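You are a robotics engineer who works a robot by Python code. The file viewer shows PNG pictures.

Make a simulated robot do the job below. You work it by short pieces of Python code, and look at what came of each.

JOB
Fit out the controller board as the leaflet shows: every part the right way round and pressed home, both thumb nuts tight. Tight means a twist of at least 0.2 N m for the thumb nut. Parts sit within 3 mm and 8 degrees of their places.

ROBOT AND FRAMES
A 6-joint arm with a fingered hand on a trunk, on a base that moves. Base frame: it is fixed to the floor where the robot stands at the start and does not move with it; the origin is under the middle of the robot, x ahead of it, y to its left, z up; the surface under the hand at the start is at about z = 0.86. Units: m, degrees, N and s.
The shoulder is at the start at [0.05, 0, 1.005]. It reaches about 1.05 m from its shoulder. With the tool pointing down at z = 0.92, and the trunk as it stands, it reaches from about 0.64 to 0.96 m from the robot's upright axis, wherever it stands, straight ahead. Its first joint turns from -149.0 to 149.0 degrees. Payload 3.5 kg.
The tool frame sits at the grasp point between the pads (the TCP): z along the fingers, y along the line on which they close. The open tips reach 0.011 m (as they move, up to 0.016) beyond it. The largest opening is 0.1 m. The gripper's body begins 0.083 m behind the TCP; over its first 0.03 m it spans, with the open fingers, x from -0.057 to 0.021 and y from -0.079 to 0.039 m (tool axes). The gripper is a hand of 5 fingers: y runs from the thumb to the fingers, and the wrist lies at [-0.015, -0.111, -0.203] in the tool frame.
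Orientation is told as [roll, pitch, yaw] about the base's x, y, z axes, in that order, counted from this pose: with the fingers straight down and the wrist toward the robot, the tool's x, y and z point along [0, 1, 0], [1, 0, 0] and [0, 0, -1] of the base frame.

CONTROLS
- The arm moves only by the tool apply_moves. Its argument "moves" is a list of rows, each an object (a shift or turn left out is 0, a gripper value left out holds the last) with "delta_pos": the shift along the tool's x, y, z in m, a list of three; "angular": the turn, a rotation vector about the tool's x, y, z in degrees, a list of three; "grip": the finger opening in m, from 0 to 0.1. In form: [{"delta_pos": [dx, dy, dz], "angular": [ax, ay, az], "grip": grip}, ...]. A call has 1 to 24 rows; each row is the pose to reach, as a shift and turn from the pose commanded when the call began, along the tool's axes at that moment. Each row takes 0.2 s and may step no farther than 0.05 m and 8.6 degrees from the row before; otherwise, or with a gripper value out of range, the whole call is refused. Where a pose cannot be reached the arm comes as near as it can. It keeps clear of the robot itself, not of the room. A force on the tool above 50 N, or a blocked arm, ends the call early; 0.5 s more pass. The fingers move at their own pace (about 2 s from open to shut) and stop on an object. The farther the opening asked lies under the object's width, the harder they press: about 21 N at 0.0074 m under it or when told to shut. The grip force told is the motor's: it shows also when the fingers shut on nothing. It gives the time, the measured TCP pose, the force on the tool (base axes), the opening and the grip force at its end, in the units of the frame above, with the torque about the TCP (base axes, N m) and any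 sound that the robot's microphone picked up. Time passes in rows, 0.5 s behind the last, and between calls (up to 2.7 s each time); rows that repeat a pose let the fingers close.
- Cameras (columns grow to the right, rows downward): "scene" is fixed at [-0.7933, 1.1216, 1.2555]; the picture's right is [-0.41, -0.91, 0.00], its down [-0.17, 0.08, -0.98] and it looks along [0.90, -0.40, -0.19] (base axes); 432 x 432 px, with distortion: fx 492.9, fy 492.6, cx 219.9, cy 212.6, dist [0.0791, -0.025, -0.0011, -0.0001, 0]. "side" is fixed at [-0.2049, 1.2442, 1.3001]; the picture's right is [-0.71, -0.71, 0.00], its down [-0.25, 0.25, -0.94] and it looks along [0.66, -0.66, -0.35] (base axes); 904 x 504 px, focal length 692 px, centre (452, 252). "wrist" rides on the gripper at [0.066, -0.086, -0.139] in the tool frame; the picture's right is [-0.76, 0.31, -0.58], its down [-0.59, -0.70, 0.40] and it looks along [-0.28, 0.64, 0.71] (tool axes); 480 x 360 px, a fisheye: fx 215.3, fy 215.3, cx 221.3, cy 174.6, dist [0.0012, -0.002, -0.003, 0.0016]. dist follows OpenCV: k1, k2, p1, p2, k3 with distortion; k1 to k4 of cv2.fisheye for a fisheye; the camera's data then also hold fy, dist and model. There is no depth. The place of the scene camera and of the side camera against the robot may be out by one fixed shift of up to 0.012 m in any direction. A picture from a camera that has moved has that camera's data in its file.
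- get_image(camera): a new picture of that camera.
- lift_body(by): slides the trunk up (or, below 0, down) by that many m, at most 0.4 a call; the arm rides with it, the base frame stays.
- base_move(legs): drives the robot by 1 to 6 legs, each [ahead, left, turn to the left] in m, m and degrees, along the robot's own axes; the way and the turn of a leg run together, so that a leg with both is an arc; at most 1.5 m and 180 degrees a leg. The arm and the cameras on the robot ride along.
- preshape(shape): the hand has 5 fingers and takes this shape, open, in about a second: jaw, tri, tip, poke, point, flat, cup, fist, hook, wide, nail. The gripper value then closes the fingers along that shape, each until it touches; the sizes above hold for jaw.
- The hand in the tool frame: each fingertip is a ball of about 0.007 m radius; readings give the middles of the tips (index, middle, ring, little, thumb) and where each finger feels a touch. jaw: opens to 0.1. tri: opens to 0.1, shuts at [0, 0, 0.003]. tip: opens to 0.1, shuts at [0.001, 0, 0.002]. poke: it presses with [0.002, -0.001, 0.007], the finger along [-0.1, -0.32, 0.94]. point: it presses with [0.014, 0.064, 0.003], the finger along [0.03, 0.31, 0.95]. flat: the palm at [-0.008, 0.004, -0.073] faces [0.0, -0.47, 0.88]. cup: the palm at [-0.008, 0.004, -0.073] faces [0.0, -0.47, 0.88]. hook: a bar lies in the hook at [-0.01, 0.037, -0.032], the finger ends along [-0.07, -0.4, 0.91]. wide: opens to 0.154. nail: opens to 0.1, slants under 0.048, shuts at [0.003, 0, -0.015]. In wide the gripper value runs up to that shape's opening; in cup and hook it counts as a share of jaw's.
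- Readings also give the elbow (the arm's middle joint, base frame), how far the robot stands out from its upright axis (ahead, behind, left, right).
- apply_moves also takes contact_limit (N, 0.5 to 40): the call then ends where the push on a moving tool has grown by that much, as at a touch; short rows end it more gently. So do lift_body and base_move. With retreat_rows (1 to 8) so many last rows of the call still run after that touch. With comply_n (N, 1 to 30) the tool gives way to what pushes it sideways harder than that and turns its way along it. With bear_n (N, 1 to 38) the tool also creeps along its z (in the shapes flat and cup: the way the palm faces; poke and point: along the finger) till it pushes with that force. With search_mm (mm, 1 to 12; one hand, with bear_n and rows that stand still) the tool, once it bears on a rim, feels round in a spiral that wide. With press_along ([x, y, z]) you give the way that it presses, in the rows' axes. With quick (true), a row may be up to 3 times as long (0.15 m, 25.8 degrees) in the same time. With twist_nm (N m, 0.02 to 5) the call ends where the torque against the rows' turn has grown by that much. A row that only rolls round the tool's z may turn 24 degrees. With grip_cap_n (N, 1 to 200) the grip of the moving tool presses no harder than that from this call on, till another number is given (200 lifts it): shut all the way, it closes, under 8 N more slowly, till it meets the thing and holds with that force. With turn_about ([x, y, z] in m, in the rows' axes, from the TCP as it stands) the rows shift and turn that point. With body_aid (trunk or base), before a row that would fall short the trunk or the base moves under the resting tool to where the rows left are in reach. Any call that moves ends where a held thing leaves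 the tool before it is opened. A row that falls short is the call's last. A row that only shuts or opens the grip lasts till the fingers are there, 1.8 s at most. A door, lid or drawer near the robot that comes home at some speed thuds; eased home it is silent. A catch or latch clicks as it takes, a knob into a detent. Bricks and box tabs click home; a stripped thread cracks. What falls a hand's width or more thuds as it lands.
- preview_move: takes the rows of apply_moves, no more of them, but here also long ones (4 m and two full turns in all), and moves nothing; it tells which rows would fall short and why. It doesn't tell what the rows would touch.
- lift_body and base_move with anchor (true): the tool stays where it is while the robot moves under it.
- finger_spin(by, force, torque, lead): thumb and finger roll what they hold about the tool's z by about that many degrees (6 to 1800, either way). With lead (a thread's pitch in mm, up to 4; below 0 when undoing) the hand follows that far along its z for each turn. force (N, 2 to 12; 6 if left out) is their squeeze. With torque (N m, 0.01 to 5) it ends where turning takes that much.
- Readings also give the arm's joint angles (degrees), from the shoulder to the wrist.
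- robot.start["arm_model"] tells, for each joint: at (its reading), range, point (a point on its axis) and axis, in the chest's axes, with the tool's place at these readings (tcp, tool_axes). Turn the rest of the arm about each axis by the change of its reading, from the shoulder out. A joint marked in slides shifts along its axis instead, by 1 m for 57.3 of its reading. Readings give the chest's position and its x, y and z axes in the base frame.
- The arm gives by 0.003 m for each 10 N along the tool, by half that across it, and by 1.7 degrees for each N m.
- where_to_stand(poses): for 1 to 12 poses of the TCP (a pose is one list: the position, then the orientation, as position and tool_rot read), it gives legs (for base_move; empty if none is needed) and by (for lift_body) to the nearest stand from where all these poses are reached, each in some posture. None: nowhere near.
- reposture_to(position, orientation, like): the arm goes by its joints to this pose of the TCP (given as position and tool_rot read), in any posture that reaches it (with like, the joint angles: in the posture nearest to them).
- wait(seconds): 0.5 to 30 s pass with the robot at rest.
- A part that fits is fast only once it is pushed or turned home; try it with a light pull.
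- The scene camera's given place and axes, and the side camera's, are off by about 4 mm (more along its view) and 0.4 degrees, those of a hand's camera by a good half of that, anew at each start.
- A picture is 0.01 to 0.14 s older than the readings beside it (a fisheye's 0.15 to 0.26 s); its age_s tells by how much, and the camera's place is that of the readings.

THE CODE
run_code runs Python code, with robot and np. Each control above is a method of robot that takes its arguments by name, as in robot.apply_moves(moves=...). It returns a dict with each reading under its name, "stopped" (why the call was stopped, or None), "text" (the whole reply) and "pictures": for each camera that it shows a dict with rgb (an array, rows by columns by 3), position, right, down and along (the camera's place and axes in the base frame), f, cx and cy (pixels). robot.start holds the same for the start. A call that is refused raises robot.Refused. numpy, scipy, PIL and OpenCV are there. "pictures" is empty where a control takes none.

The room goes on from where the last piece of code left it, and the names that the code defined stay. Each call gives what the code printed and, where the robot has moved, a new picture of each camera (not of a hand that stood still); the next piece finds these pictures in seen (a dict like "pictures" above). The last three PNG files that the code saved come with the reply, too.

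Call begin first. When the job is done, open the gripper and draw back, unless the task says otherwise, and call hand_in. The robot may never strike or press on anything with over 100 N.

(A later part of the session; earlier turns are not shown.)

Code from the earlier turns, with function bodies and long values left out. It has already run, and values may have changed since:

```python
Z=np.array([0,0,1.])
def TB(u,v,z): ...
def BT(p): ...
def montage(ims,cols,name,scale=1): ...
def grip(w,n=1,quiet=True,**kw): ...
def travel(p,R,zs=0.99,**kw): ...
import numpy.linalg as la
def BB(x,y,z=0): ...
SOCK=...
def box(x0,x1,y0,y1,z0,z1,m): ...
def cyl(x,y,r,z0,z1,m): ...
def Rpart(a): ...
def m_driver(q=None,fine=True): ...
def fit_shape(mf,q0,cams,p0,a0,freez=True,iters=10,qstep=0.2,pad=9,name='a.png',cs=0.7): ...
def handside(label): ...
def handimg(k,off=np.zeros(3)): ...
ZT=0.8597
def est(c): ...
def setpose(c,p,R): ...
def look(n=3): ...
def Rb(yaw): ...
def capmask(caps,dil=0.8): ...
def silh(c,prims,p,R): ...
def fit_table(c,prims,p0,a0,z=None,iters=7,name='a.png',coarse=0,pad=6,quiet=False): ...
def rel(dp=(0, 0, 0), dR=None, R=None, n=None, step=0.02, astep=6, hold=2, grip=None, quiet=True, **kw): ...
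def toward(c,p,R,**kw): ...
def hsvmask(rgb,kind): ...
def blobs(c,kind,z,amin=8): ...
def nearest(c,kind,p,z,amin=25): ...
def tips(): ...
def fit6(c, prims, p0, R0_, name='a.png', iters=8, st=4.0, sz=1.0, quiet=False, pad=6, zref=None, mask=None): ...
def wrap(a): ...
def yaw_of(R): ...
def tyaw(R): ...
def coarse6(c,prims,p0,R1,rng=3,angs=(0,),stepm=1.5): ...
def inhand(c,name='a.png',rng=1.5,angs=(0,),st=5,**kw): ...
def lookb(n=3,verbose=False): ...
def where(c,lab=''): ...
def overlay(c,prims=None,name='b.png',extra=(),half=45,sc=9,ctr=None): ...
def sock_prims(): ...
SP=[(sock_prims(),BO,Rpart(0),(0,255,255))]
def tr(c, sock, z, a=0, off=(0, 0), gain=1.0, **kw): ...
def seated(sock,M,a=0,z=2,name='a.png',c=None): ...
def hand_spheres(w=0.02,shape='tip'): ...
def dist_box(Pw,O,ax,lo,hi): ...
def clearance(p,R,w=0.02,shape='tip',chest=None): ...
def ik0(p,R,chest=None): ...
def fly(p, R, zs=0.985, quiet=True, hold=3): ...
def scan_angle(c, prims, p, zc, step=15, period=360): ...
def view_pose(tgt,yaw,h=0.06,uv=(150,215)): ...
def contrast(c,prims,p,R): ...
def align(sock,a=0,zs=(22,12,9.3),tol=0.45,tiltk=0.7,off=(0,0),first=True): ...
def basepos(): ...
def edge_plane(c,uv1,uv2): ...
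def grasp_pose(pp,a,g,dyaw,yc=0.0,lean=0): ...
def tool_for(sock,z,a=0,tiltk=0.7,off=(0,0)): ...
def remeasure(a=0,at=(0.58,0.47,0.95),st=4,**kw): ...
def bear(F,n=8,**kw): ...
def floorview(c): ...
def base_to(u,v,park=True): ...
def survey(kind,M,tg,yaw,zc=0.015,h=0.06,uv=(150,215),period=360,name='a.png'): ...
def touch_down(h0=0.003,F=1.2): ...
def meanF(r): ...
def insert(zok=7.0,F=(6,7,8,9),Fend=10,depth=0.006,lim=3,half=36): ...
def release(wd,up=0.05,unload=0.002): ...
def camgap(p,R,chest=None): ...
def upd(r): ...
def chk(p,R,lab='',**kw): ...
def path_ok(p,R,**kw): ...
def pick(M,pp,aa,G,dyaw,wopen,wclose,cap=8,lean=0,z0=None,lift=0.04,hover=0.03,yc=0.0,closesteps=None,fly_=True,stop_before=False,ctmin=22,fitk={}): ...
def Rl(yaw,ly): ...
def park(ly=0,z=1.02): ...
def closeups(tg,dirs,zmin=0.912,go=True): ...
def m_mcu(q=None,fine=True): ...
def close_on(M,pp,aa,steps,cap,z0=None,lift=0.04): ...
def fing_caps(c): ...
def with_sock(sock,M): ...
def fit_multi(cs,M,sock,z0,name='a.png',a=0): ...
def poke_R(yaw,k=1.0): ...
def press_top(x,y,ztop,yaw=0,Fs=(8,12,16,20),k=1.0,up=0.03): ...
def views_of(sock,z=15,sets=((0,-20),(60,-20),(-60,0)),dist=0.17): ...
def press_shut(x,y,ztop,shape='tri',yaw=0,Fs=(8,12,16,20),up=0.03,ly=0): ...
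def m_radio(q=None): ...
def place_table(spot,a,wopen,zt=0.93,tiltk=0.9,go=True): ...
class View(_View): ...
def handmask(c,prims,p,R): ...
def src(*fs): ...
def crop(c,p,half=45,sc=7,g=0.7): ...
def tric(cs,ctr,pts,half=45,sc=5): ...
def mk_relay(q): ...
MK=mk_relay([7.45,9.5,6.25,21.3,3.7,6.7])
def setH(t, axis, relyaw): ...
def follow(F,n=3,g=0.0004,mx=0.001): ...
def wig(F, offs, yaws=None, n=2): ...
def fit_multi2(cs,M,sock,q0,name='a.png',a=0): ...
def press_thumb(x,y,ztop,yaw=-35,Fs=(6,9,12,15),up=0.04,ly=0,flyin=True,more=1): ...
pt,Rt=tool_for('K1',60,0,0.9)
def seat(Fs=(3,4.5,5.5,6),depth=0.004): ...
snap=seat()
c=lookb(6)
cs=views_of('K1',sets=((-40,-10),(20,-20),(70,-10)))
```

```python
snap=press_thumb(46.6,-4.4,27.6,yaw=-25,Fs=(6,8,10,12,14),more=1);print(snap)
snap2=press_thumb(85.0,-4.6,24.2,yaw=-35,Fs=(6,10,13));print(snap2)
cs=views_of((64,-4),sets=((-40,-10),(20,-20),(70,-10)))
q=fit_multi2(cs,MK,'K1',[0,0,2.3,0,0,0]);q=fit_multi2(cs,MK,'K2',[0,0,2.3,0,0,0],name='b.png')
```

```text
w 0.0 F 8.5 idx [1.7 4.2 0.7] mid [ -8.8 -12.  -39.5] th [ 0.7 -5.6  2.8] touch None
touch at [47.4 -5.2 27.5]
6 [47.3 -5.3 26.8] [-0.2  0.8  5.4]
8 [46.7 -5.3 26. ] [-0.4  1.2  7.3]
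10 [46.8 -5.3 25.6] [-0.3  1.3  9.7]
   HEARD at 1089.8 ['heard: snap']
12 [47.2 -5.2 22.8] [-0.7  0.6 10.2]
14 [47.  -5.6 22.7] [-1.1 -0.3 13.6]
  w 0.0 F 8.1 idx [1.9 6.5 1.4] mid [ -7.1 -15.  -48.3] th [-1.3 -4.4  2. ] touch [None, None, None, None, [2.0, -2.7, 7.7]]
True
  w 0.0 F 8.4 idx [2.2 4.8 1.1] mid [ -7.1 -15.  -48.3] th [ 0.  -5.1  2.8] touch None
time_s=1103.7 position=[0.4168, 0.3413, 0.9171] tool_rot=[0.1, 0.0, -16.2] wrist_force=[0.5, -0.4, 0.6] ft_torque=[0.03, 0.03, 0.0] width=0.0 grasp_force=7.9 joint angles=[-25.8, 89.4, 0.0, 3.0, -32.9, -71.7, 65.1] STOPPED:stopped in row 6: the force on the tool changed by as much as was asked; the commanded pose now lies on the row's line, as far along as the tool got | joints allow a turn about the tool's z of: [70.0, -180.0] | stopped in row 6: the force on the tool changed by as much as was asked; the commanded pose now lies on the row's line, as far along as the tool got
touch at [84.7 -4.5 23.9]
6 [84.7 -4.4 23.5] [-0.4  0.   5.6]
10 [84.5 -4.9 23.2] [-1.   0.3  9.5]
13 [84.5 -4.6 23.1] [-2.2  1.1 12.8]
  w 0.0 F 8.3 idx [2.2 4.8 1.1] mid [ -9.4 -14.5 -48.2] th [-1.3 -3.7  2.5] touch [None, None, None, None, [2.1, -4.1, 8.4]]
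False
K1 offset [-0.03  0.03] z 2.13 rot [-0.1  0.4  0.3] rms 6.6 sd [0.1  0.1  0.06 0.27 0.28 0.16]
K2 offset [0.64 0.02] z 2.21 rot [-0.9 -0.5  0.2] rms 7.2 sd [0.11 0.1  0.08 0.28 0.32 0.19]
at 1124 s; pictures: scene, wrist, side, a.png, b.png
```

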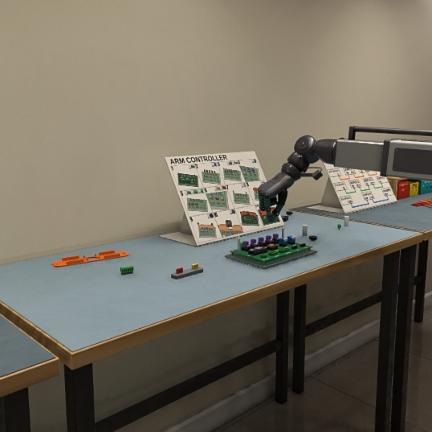

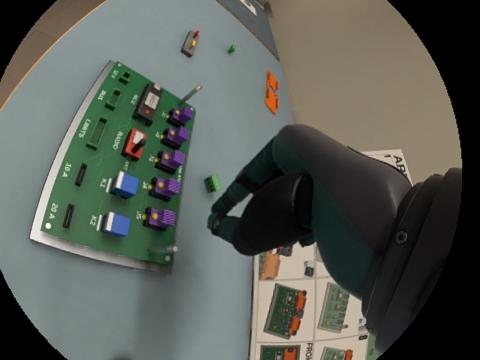

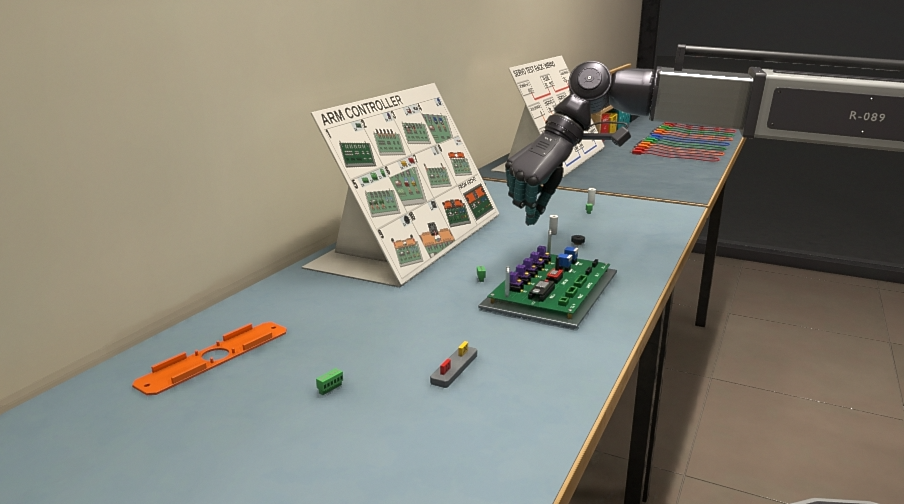

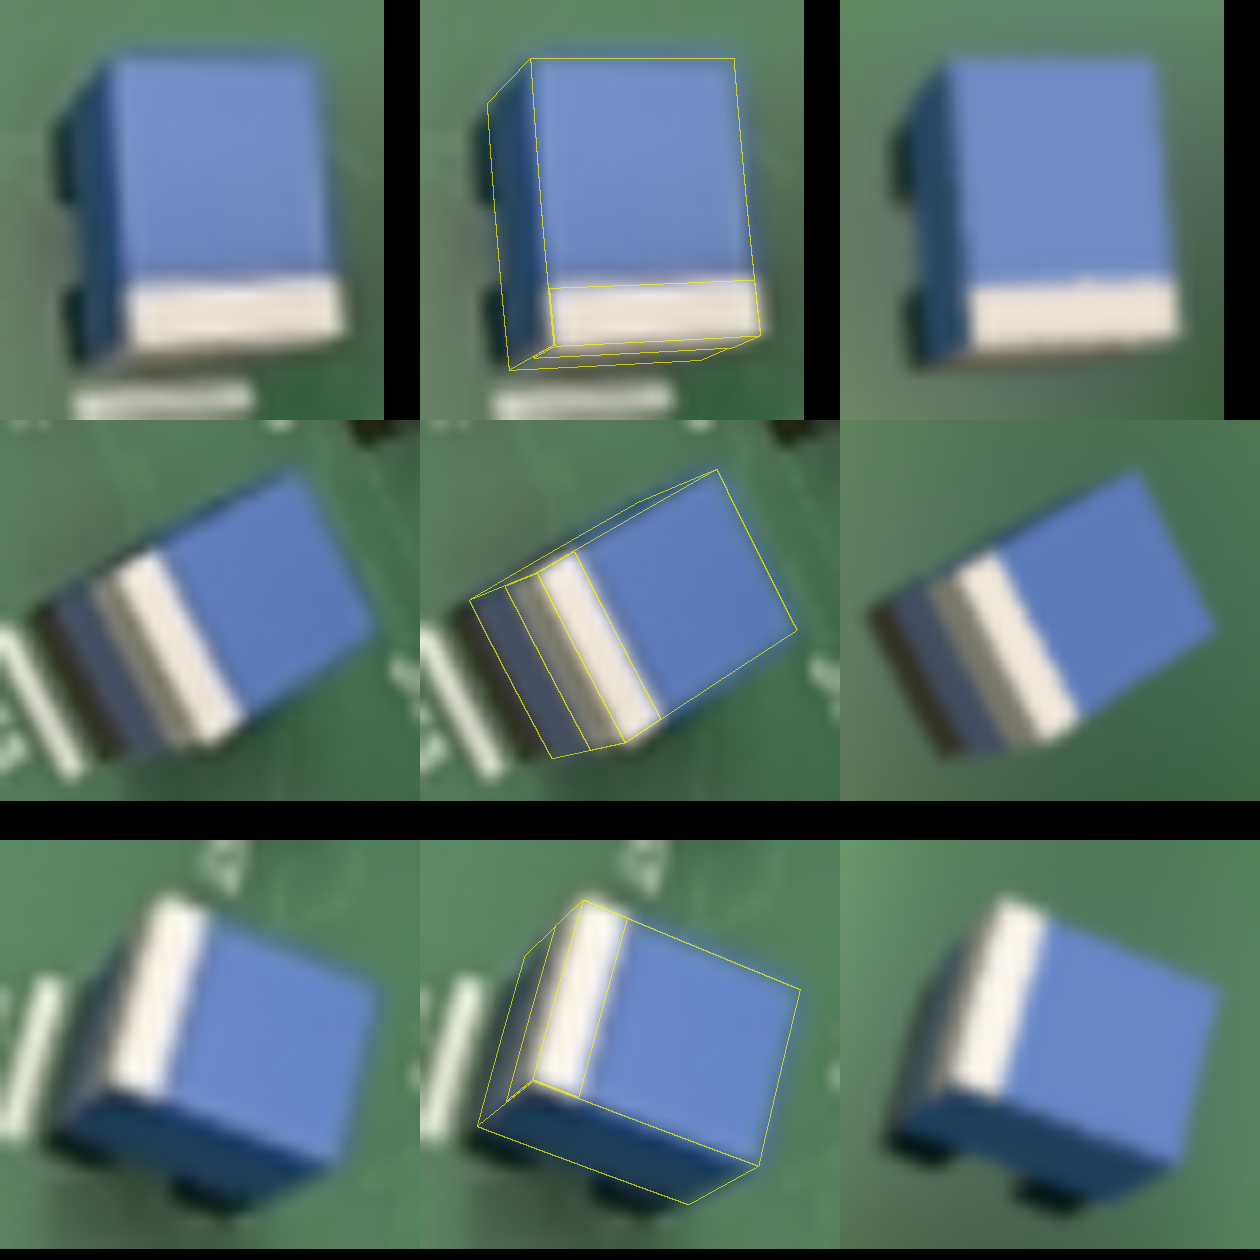

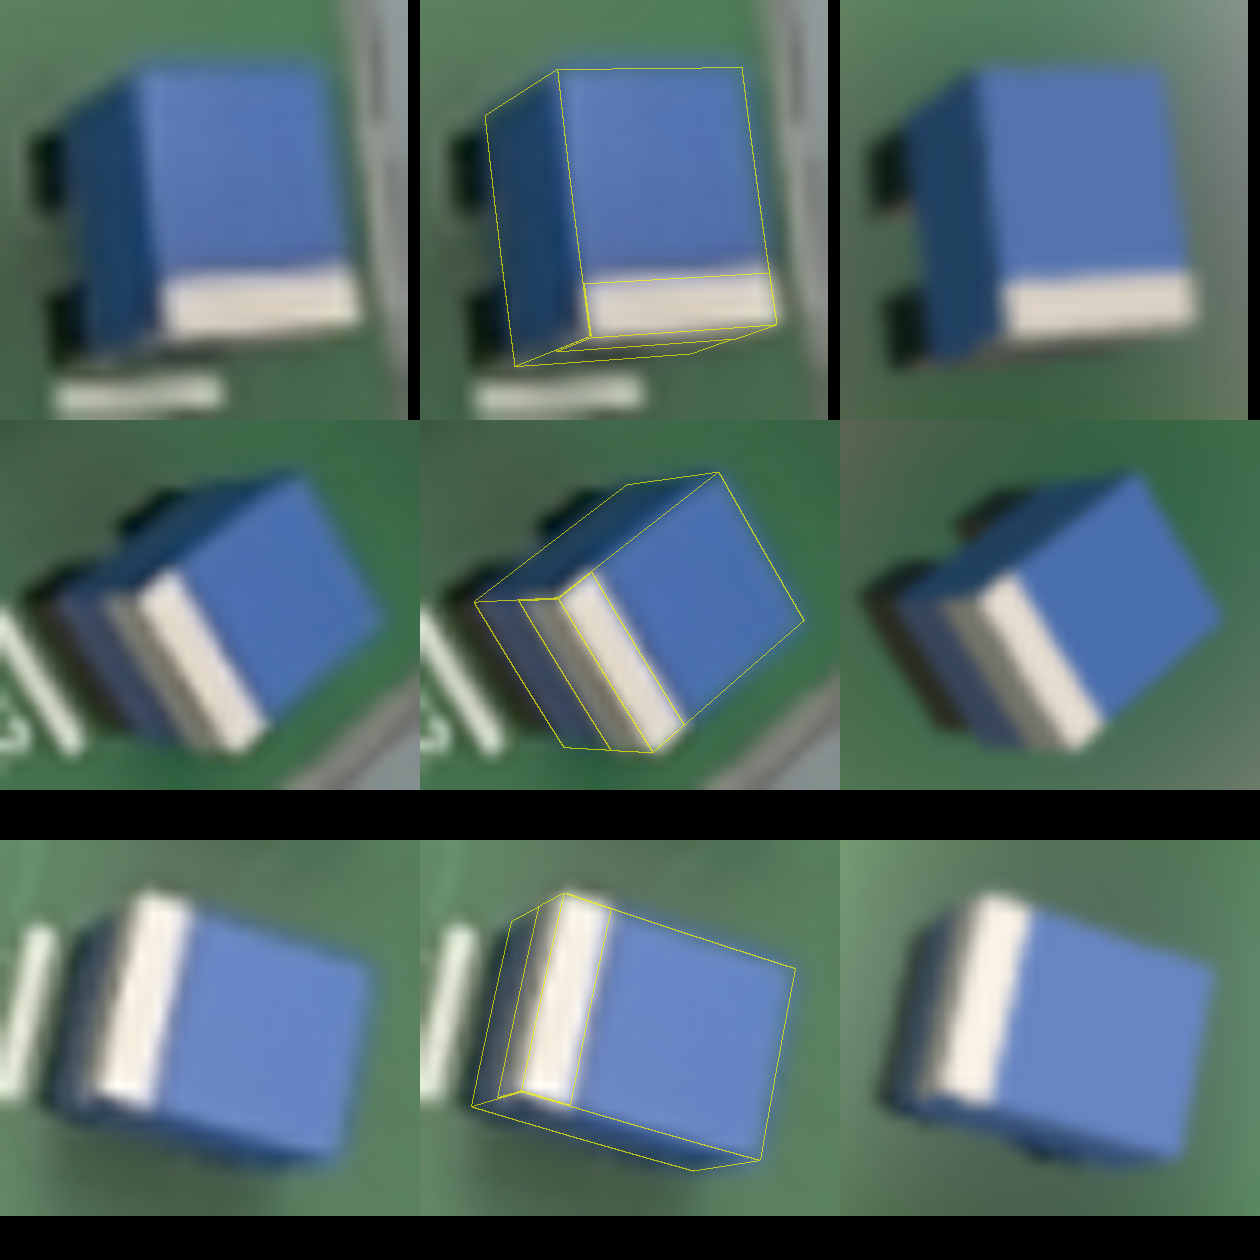

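```python
park();upd(robot.preshape(shape='fist'))
pv,Rv=view_pose(TB(0.565,-0.146,ZT+0.01),-20,0.08);chk(pv,Rv,shape='fist');fly(pv,Rv)
c=look();q_,d_=nearest(c,'green',TB(0.565,-0.146,ZT),ZT+0.012);print(BT(q_),d_);P2=q_.copy();P2[2]=ZT
montage([crop(c,P2+0.01*Z,half=30,sc=8)],1,'a.png');c0=c
pl=closeups(P2+0.01*Z,[(0.1,-0.8,-0.6),(0.75,-0.2,-0.6),(-0.6,-0.4,-0.7),(0.5,0.6,-0.6)],zmin=0.912)
```

```text
tcp [ 0.555 -0.184  0.94 ] yaw -20 q [ 17.  92.   0.   4.  -1. -55.   2.] margin 41 {'leaf': 0.205, 'wall': 0.357, 'stud': 0.287} camgap 0.11
[ 0.5662 -0.148   0.8717] 0.0022990440298214982
plan [ 0.5152 -0.2508  0.9442] [-57. -16. -26.] dist 0.096 [ 0.08 -0.7  -0.71] [[ 46. 132.]] [  4.  81.   0.   8. -76. -81.  40.]
   stud 0.181 leaf 0.148 camgap 0.11
plan [ 0.6775 -0.1368  0.9366] [-60.  -5.  77.] dist 0.095 [ 0.67 -0.17 -0.72] [[ 43. 200.]] [  16.   82.    0.    6.   64.  -30. -137.]
   stud 0.237 leaf 0.096 camgap 0.11
plan [ 0.4967 -0.2434  0.9322] [-61.  -0. -53.] dist 0.09 [-0.53 -0.38 -0.76] [[ 41. 177.]] [   7.   83.    0.   13.  -64. -108.   34.]
   stud 0.238 leaf 0.109 camgap 0.11
plan [ 0.6846 -0.1305  0.9413] [-58. -12. 102.] dist 0.095 [ 0.45  0.53 -0.72] [[ 55. 105.]] [  23.   82.    0.    9.   75.  -61. -150.]
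   stud 0.278 leaf 0.097 camgap 0.11
at 1132 s; pictures: scene, wrist, side, a.png
```

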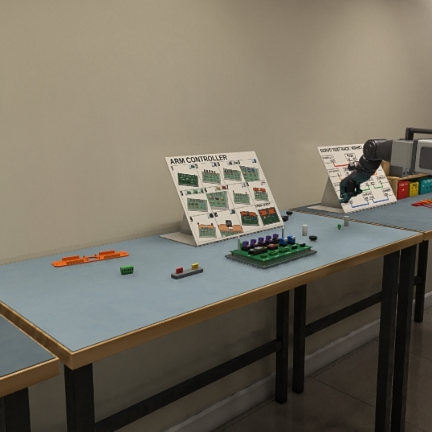

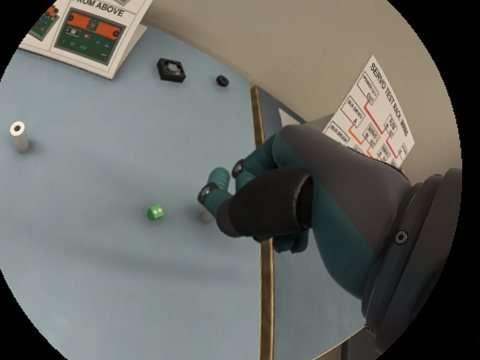

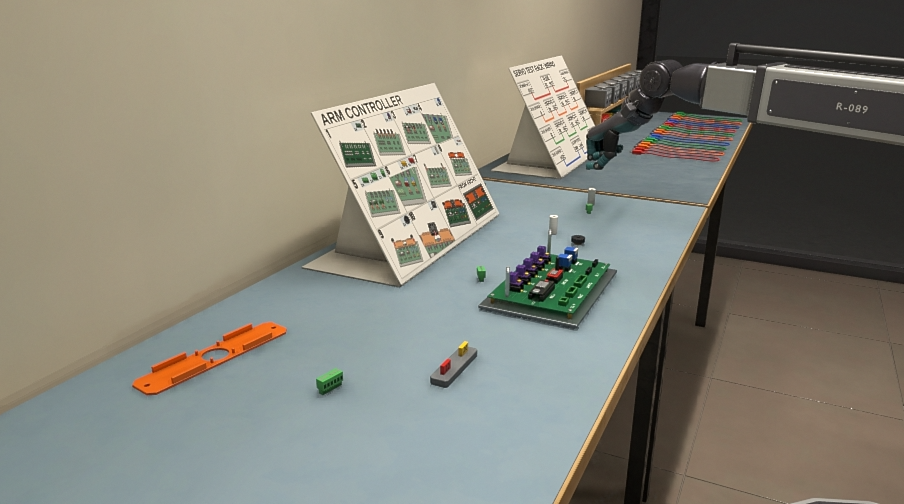

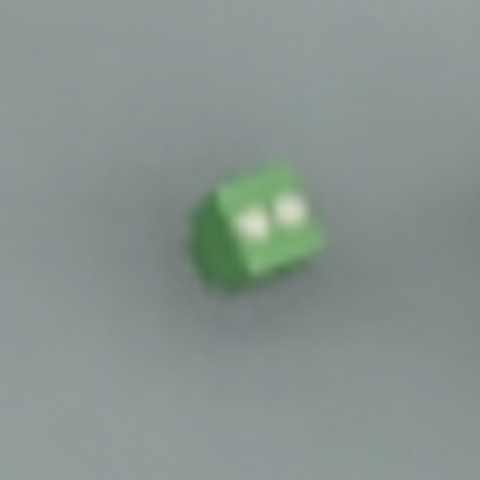

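```python
cp=[]
for i in (2,0):
    p,R,ok=pl[i];r=travel(p,R,zs=0.96,quiet=True);assert not r['stopped'];cp.append(look(6))
travel(TB(0.6,-0.13,1.0),Rb(0),zs=0.97,quiet=True)
p,R,ok=pl[1];r=travel(p,R,zs=0.96,quiet=True);assert not r['stopped'];cp.append(look(6))
montage([crop(c,P2+0.01*Z,half=45,sc=5) for c in cp],3,'a.png')
```

```text
at 1149 s; pictures: scene, wrist, side, a.png
```

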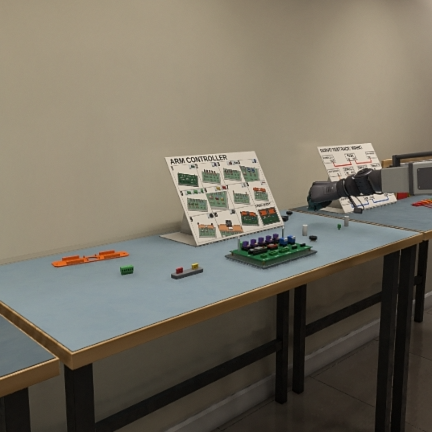

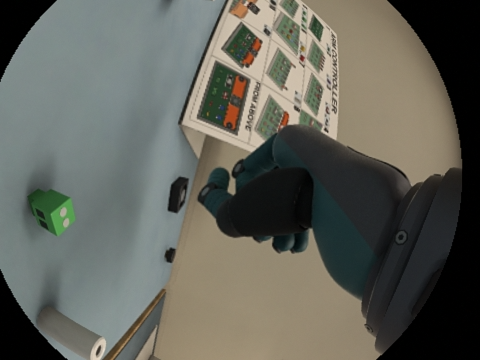

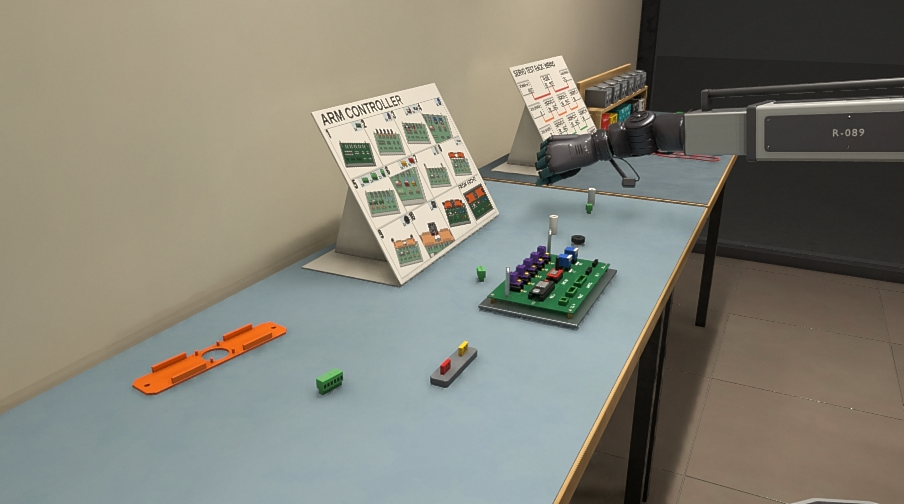

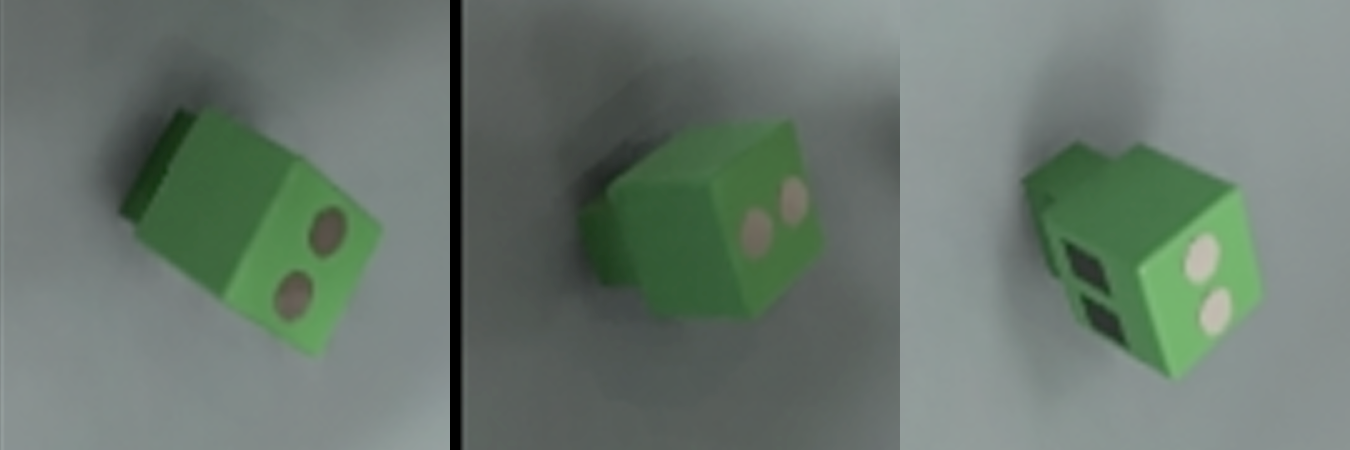

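```python
ctr=P2+0.01*Z
import itertools
def match(cs,ctr,sets,**kw):
    out=[]
    for combo in itertools.product(*sets):
        p,e=tric(cs,ctr,combo,**kw)
        if e<0.9: out.append((e,combo,p))
    for e,combo,p in sorted(out,key=lambda x:x[0]): print(combo,((BT(p)-[0,0,ZT])*1000).round(1),round(e,2))
match(cp,ctr,[[(328,230),(294,296)],[(306,233),(344,202)],[(302,257),(315,312)]])
match(cp,ctr,[[(300,155),(384,230),(318,358),(225,297)],[(262,178),(343,120),(375,243),(302,320)],[(340,188),(365,297),(275,380),(238,268)]])
```

```text
((294, 296), (306, 233), (302, 257)) [ 565.2 -147.    20.4] 0.37
((328, 230), (344, 202), (315, 312)) [ 568.1 -151.4   20.3] 0.45
((225, 297), (262, 178), (340, 188)) [ 568.5 -141.5   20.1] 0.37
((318, 358), (302, 320), (238, 268)) [ 558.7 -148.    19.9] 0.39
((384, 230), (375, 243), (275, 380)) [ 565.1 -156.8   20. ] 0.45
((300, 155), (343, 120), (365, 297)) [ 574.5 -150.3   20.1] 0.47
at 1149 s; pictures: none, as the robot has not moved
```

```python
def mk_plug(q,n=2):
    ex,d,zb,zt,sx,sd,h0,h1,rs=q;hl=n*2.54
    P=[box(-hl-ex,hl+ex,-d,d,zb,zt,0),box(-hl-sx,hl+sx,-sd,sd,0,zb,3)]
    for i in range(n):
        x=-hl+2.54+5.08*i
        P+=[cyl(x,0,rs,zt,zt+0.3,1),box(x-1.7,x+1.7,-d-0.1,-d+0.5,h0,h1,2)]
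    return P
q,pP,aP=fit_shape(mk_plug,[0.3,5.8,7,20,-0.3,3.3,9.5,14.5,1.9],cp,TB(0.5667,-0.14915,ZT),35.2,freez=False)
```

```text
q [ 0.41  5.84  7.77 20.12 -0.22  4.24 10.03 15.41  1.94] p [0.5847 0.0405 0.8597] [ 0.5668 -0.1491  0.8597] a 34.6 rms 5.29 cam [[0.03, -0.6, -0.14], [-0.11, 0.1, -0.05], [0.11, 0.46, 0.2]]
at 1149 s; pictures: a.png
```

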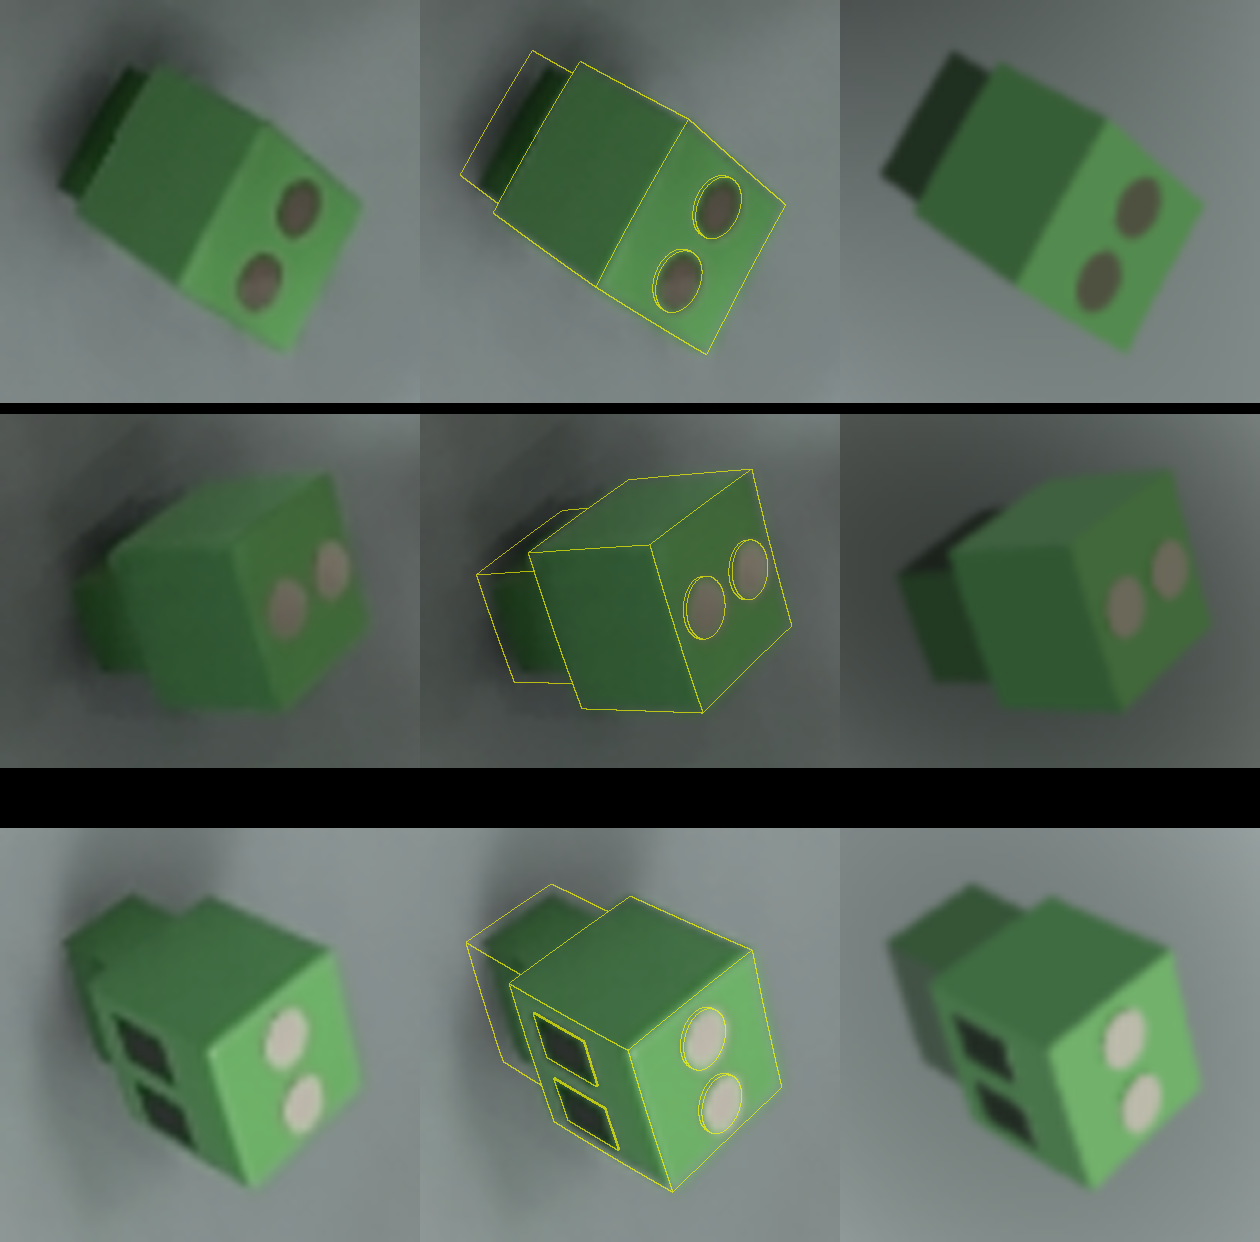

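```python
QP=[0.4,5.8,7.9,20.1,-0.8,3.2,10.1,15.3,1.9]
MP2,MP4,MP6=[mk_plug(QP,n) for n in(2,4,6)]
GP=(0,0,14.5)
travel(TB(0.58,-0.12,1.0),Rl(20,0),zs=0.97,quiet=True)
upd(robot.preshape(shape='tip'));grip(0.025,1,grip_cap_n=8)
pg,Rg=grasp_pose(pP,aP,GP,0,lean=(0,-10));chk(pg,Rg,'pick',shape='tip',w=0.025)
pg2,Rg2=grasp_pose(BB(*SOCK['12V'],2),0,GP,0,lean=(0,-10));chk(pg2,Rg2,'place',shape='tip',w=0.025)
pp,aa=pick(MP2,pP,aP,GP,0,0.025,0.004,cap=8,lean=(0,-10),stop_before=True);tips()
```

```text
pick tcp [ 0.567 -0.149  0.877] yaw 35 q [ 20.  86.   0.   6.  29. -59. -69.] margin 48 {'leaf': 0.152, 'wall': 0.337, 'stud': 0.2855} camgap 0.103
place tcp [0.46  0.359 0.9  ] yaw 0 q [-42.  88.   0.   5. -33. -66.  45.] margin 47 {'leaf': 0.234, 'wall': 0.451, 'stud': 0.0443} camgap 0.11
 hover 0 [ 0.5661 -0.149   0.8597] 34.8 contrast 68
 hover 1 [ 0.5663 -0.1491  0.8597] 35.2 contrast 63
 hover 2 [ 0.5658 -0.1488  0.8597] 34.0 contrast 53
  err [0.5 1.  0.7] -1.3
 hover 3 [ 0.5678 -0.1485  0.8597] 34.5 contrast 55
  err [ 0.1  0.6 -0.8] 0.3
  w 0.0261 F 0.0 idx [-0.6 19.1  4. ] mid [ -8.2 -11.7 -32.4] th [  0.  -20.4   3.8] touch None
at 1163 s; pictures: scene, wrist, side, a.png
```

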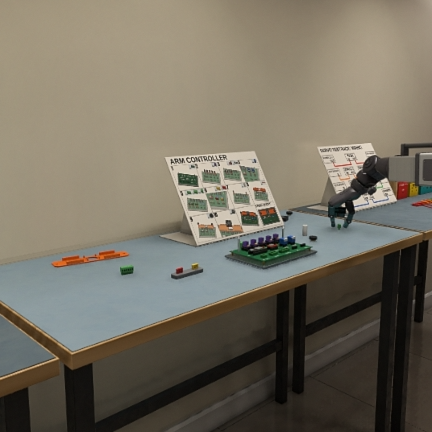

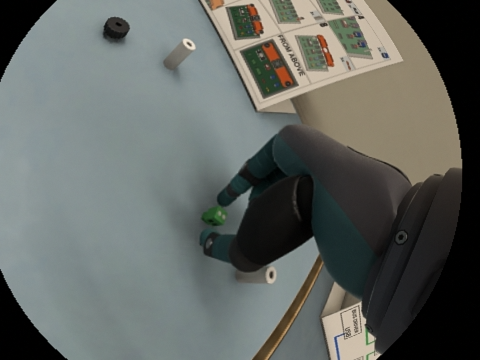

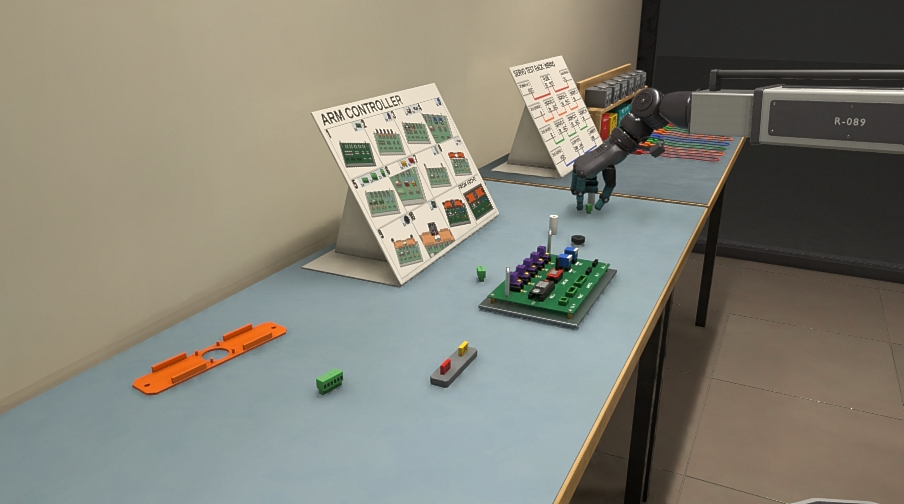

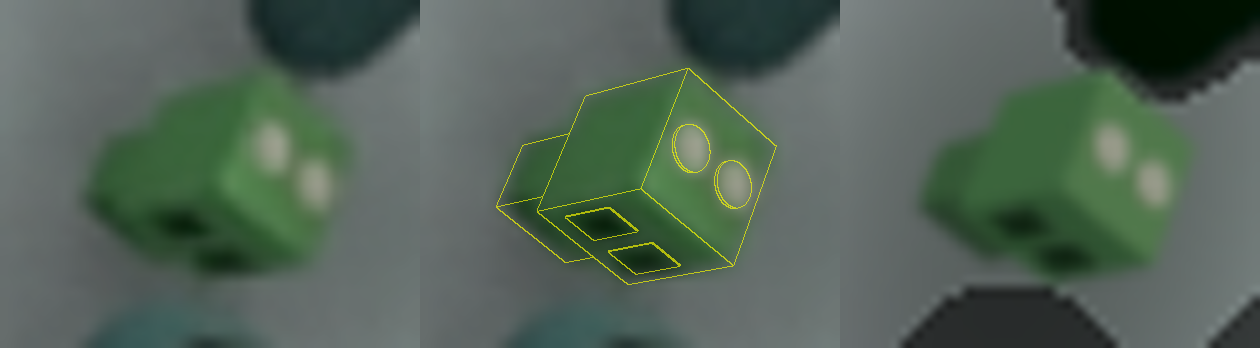

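```python
c=close_on(MP2,pp,aa,[0.013,0.004],8,lift=0.05)
pt,Rt=tool_for('12V',60,0,0.9);fly(TB(0.46,0.44,0.95),Rt,zs=0.985)
for k in range(2):
    upd(robot.wait(seconds=1));tips();c=look(6);inhand(c,rng=1.5,st=4)
```

```text
w 0.0101 F 7.9 idx [ 0.2 13.3  3.3] mid [ -8.9 -16.1 -42.3] th [ 1.6 -8.8  2.1] touch [[0.8, 9.3, 2.5], None, None, None, [1.6, -3.5, 2.9]]
fit6 in tool [ 3.5  3.3 17.9] axis in tool deg [-8.9  3.7] a 35.9 rel yaw -1.7 rms 2.6 sd [0.1  0.05 0.06 0.36 0.5  0.72]
  w 0.015 F 7.8 idx [ 0.2 13.3  3.3] mid [ -8.4 -15.6 -48.4] th [ 0.5 -9.2  2.3] touch [[0.9, 8.5, 3.1], None, None, None, [0.2, -4.3, 3.0]]
fit6 in tool [ 3.4  3.6 18. ] axis in tool deg [-9.7  3.3] a 38.0 rel yaw -3.7 rms 3.0 sd [0.09 0.04 0.07 0.29 0.44 0.58]
  w 0.015 F 7.8 idx [ 0.2 13.3  3.3] mid [ -8.4 -15.6 -48.4] th [ 0.4 -8.7  2.2] touch [[0.8, 8.0, 2.7], None, None, None, [1.5, -4.0, 3.4]]
fit6 in tool [ 3.9  3.3 17.9] axis in tool deg [-11.    2.4] a 2.2 rel yaw -6.4 rms 4.4 sd [0.18 0.12 0.11 0.61 1.07 1.57]
  w 0.015 F 8.1 idx [ 0.2 13.3  3.3] mid [ -8.4 -15.6 -48.4] th [ 0.4 -8.7  2.2] touch [[1.5, 7.7, 4.0], None, None, None, [1.0, -4.3, 3.5]]
fit6 in tool [ 4.1  3.3 17.9] axis in tool deg [-11.6   2.7] a 2.6 rel yaw -6.8 rms 4.5 sd [0.2  0.12 0.11 0.67 0.97 1.53]
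at 1179 s; pictures: scene, wrist, side, b.png, c.png, a.png
```

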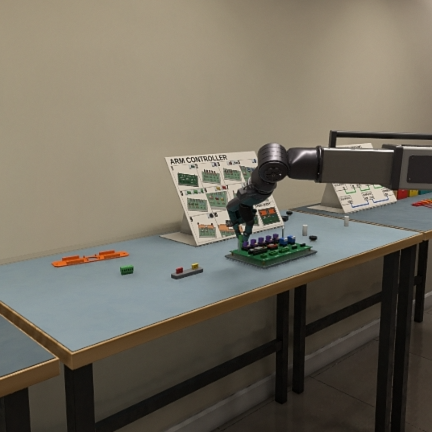

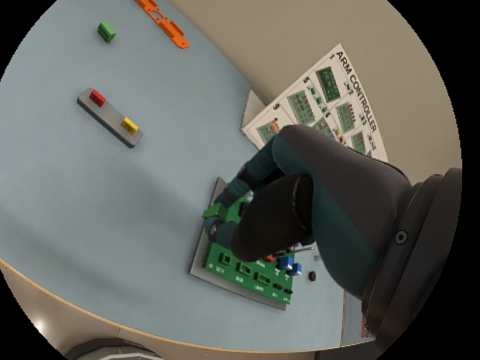

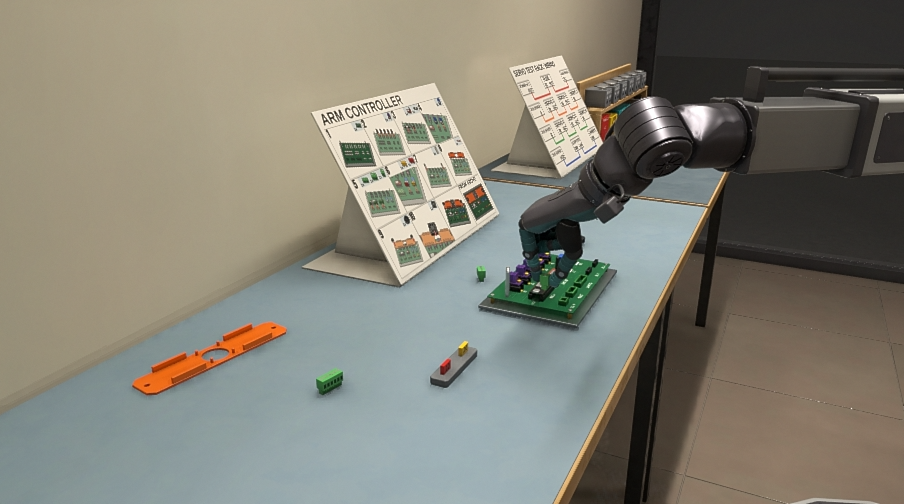

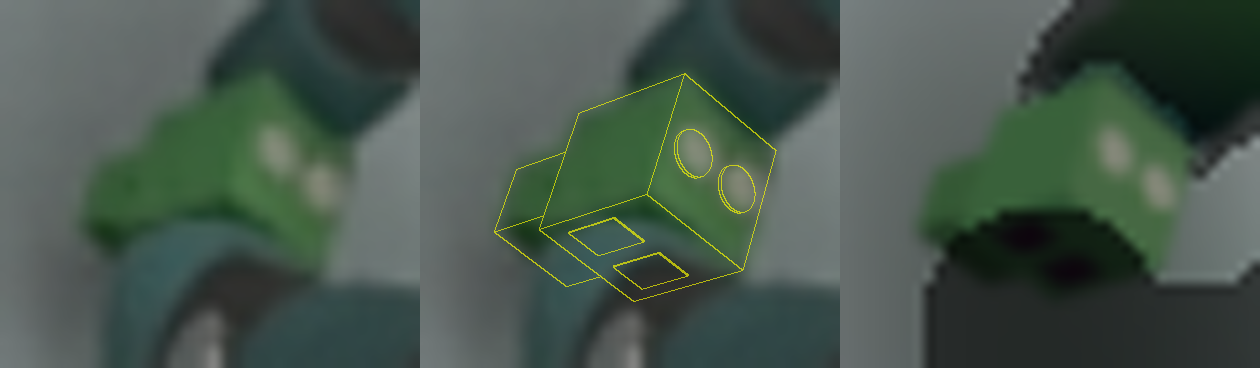

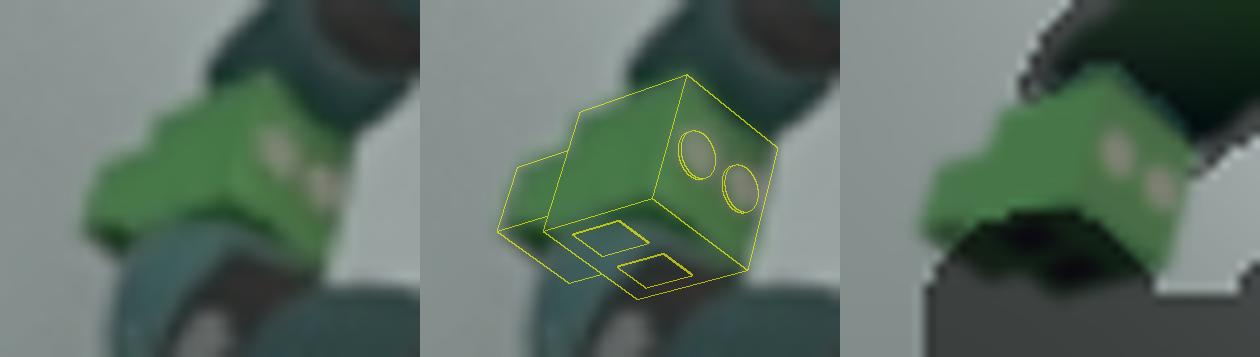

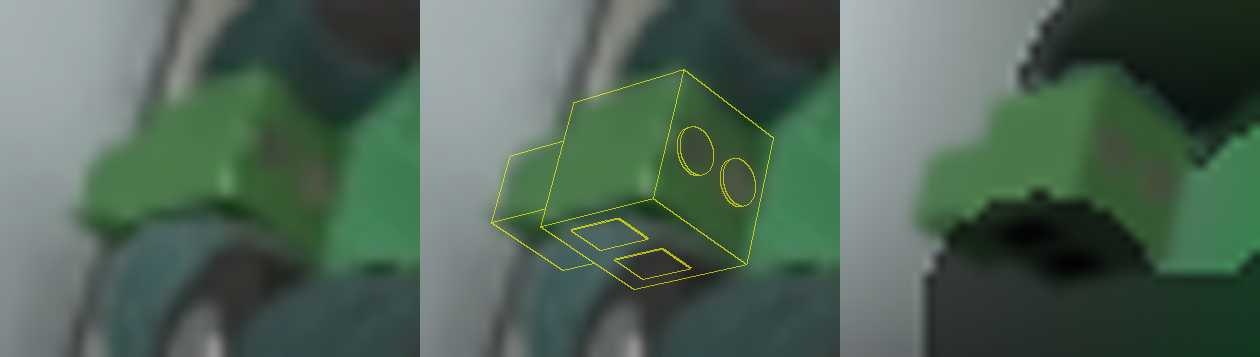

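```python
setH([3.7,3.4,18.0],(-10.2,3.0),-3.2)
c=align('12V',tiltk=0.9,zs=(28,14,10.5));tips();overlay(c,extra=SP,half=36)
```

```text
Traceback (most recent call last):
  File "code145", line 2, in <module>
    c=align('12V',tiltk=0.9,zs=(28,14,10.5));tips();overlay(c,extra=SP,half=36)
  File "code48", line 6, in align
    c=lookb();where(c)
  File "code40", line 3, in lookb
    c=look(n);c1=refine(c,verbose=verbose,sp=0.0007,sr=0.05)
                 ~~~~~~^^^^^^^^^^^^^^^^^^^^^^^^^^^^^^^^^^^^^
  File "code21", line 13, in refine
    o=match(c1,BO,BX,BY,FB,srch=sr_,wm=wm,skip=skip)
TypeError: match() takes 3 positional arguments but 5 were given
at 1182 s; pictures: scene, wrist, side
```

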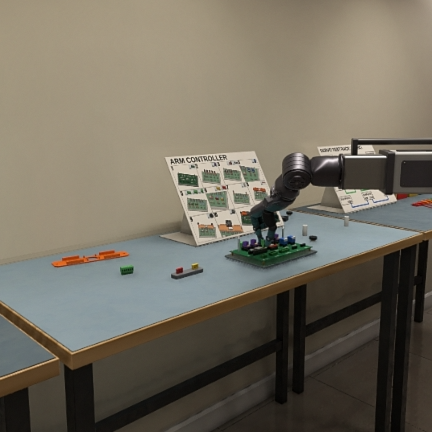

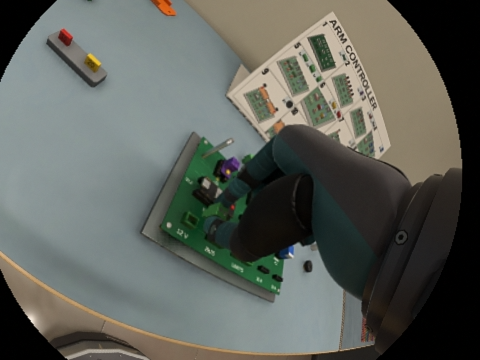

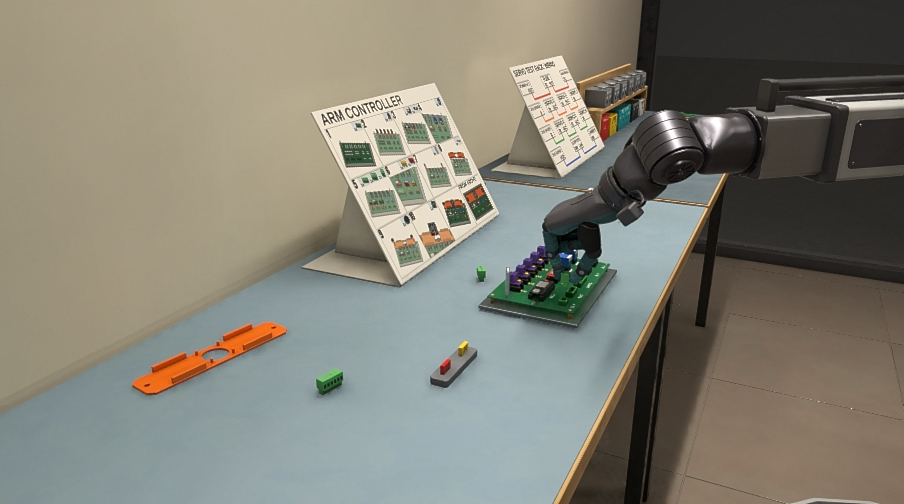

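```python
import linecache,ast
match_pts=match
def allsrc(name):
    out=[]
    for k,v in linecache.cache.items():
        if k.startswith('code') and len(v)==4:
            s=''.join(v[2])
            try: t=ast.parse(s)
            except Exception: continue
            for n in t.body:
                if isinstance(n,(ast.FunctionDef,ast.ClassDef)) and n.name==name: out.append((int(k[4:]),ast.get_source_segment(s,n)))
    return sorted(out)
for k,s in allsrc('match'): print(k);print(s)
for nm in ['crop','seat','wig','follow','setH','tric','src']: print(nm,[k for k,s in allsrc(nm)])
```

```text
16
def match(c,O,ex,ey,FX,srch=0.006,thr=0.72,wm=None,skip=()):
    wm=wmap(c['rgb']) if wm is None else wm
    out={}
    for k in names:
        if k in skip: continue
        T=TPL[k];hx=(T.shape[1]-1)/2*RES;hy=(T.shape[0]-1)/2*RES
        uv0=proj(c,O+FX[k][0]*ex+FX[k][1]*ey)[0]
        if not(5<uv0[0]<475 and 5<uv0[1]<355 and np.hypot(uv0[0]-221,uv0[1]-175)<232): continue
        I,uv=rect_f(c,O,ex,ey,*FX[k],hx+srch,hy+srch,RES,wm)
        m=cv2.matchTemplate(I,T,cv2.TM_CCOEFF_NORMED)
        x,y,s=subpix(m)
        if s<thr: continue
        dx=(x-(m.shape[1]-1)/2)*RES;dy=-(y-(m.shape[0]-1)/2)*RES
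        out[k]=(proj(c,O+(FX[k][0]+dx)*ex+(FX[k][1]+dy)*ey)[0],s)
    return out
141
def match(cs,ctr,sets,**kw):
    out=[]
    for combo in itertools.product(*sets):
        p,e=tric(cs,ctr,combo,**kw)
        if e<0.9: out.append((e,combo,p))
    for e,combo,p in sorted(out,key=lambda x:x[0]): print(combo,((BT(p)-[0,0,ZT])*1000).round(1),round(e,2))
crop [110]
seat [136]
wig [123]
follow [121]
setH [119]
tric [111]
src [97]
at 1182 s; pictures: none, as the robot has not moved
```

```python
exec(allsrc('match')[0][1])
import dis,types
def gl(co):
    s={i.argval for i in dis.get_instructions(co) if i.opname in('LOAD_GLOBAL',)}
    for k in co.co_consts:
        if isinstance(k,types.CodeType): s|=gl(k)
    return s
used={}
for n,f in list(globals().items()):
    if isinstance(f,types.FunctionType):
        for g in gl(f.__code__): used.setdefault(g,[]).append(n)
def assigned(k0):
    out=set()
    for k,v in linecache.cache.items():
        if k.startswith('code') and len(v)==4 and int(k[4:])>=k0:
            try: co=compile(''.join(v[2]),'x','exec')
            except Exception: continue
            out|={i.argval for i in dis.get_instructions(co) if i.opname=='STORE_NAME'}
    return out
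print({n:used[n] for n in assigned(96) if n in used})
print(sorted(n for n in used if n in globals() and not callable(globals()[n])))
c=lookb();where(c)
```

```text
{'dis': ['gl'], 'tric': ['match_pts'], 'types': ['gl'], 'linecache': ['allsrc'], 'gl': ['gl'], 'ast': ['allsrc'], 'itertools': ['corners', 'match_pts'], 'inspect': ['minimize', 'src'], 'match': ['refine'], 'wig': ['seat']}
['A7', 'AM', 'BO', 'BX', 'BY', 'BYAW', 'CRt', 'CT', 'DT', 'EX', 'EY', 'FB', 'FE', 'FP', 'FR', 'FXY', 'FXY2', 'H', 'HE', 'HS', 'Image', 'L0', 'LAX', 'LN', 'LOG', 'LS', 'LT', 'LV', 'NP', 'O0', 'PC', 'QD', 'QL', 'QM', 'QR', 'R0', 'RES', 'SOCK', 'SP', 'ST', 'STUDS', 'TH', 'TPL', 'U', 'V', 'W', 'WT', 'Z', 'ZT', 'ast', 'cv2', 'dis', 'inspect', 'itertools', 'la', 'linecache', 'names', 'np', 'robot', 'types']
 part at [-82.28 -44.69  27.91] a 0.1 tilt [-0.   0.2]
at 1182 s; pictures: none, as the robot has not moved
```

```python
c=align('12V',tiltk=0.9,zs=(28,15,11),first=False);tips();overlay(c,extra=SP,half=30,sc=10)
```

```text
part at [-82.28 -44.69  27.92] a 0.1 tilt [-0.   0.2]
 part at [-83.34 -43.45  15.29] a 0.1 tilt [-0.   0.2]
 part at [-81.53 -45.14  10.88] a 0.1 tilt [-0.   0.2]
 part at [-81.77 -43.62  10.58] a 0.1 tilt [-0.1  0.3]
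  w 0.0149 F 8.1 idx [ 0.2 13.3  3.3] mid [ -8.4 -15.6 -48.4] th [ 0.9 -9.3  2.9] touch [[1.4, 8.3, 2.8], None, None, None, [0.8, -3.6, 2.9]]
at 1185 s; pictures: scene, wrist, side, b.png
```

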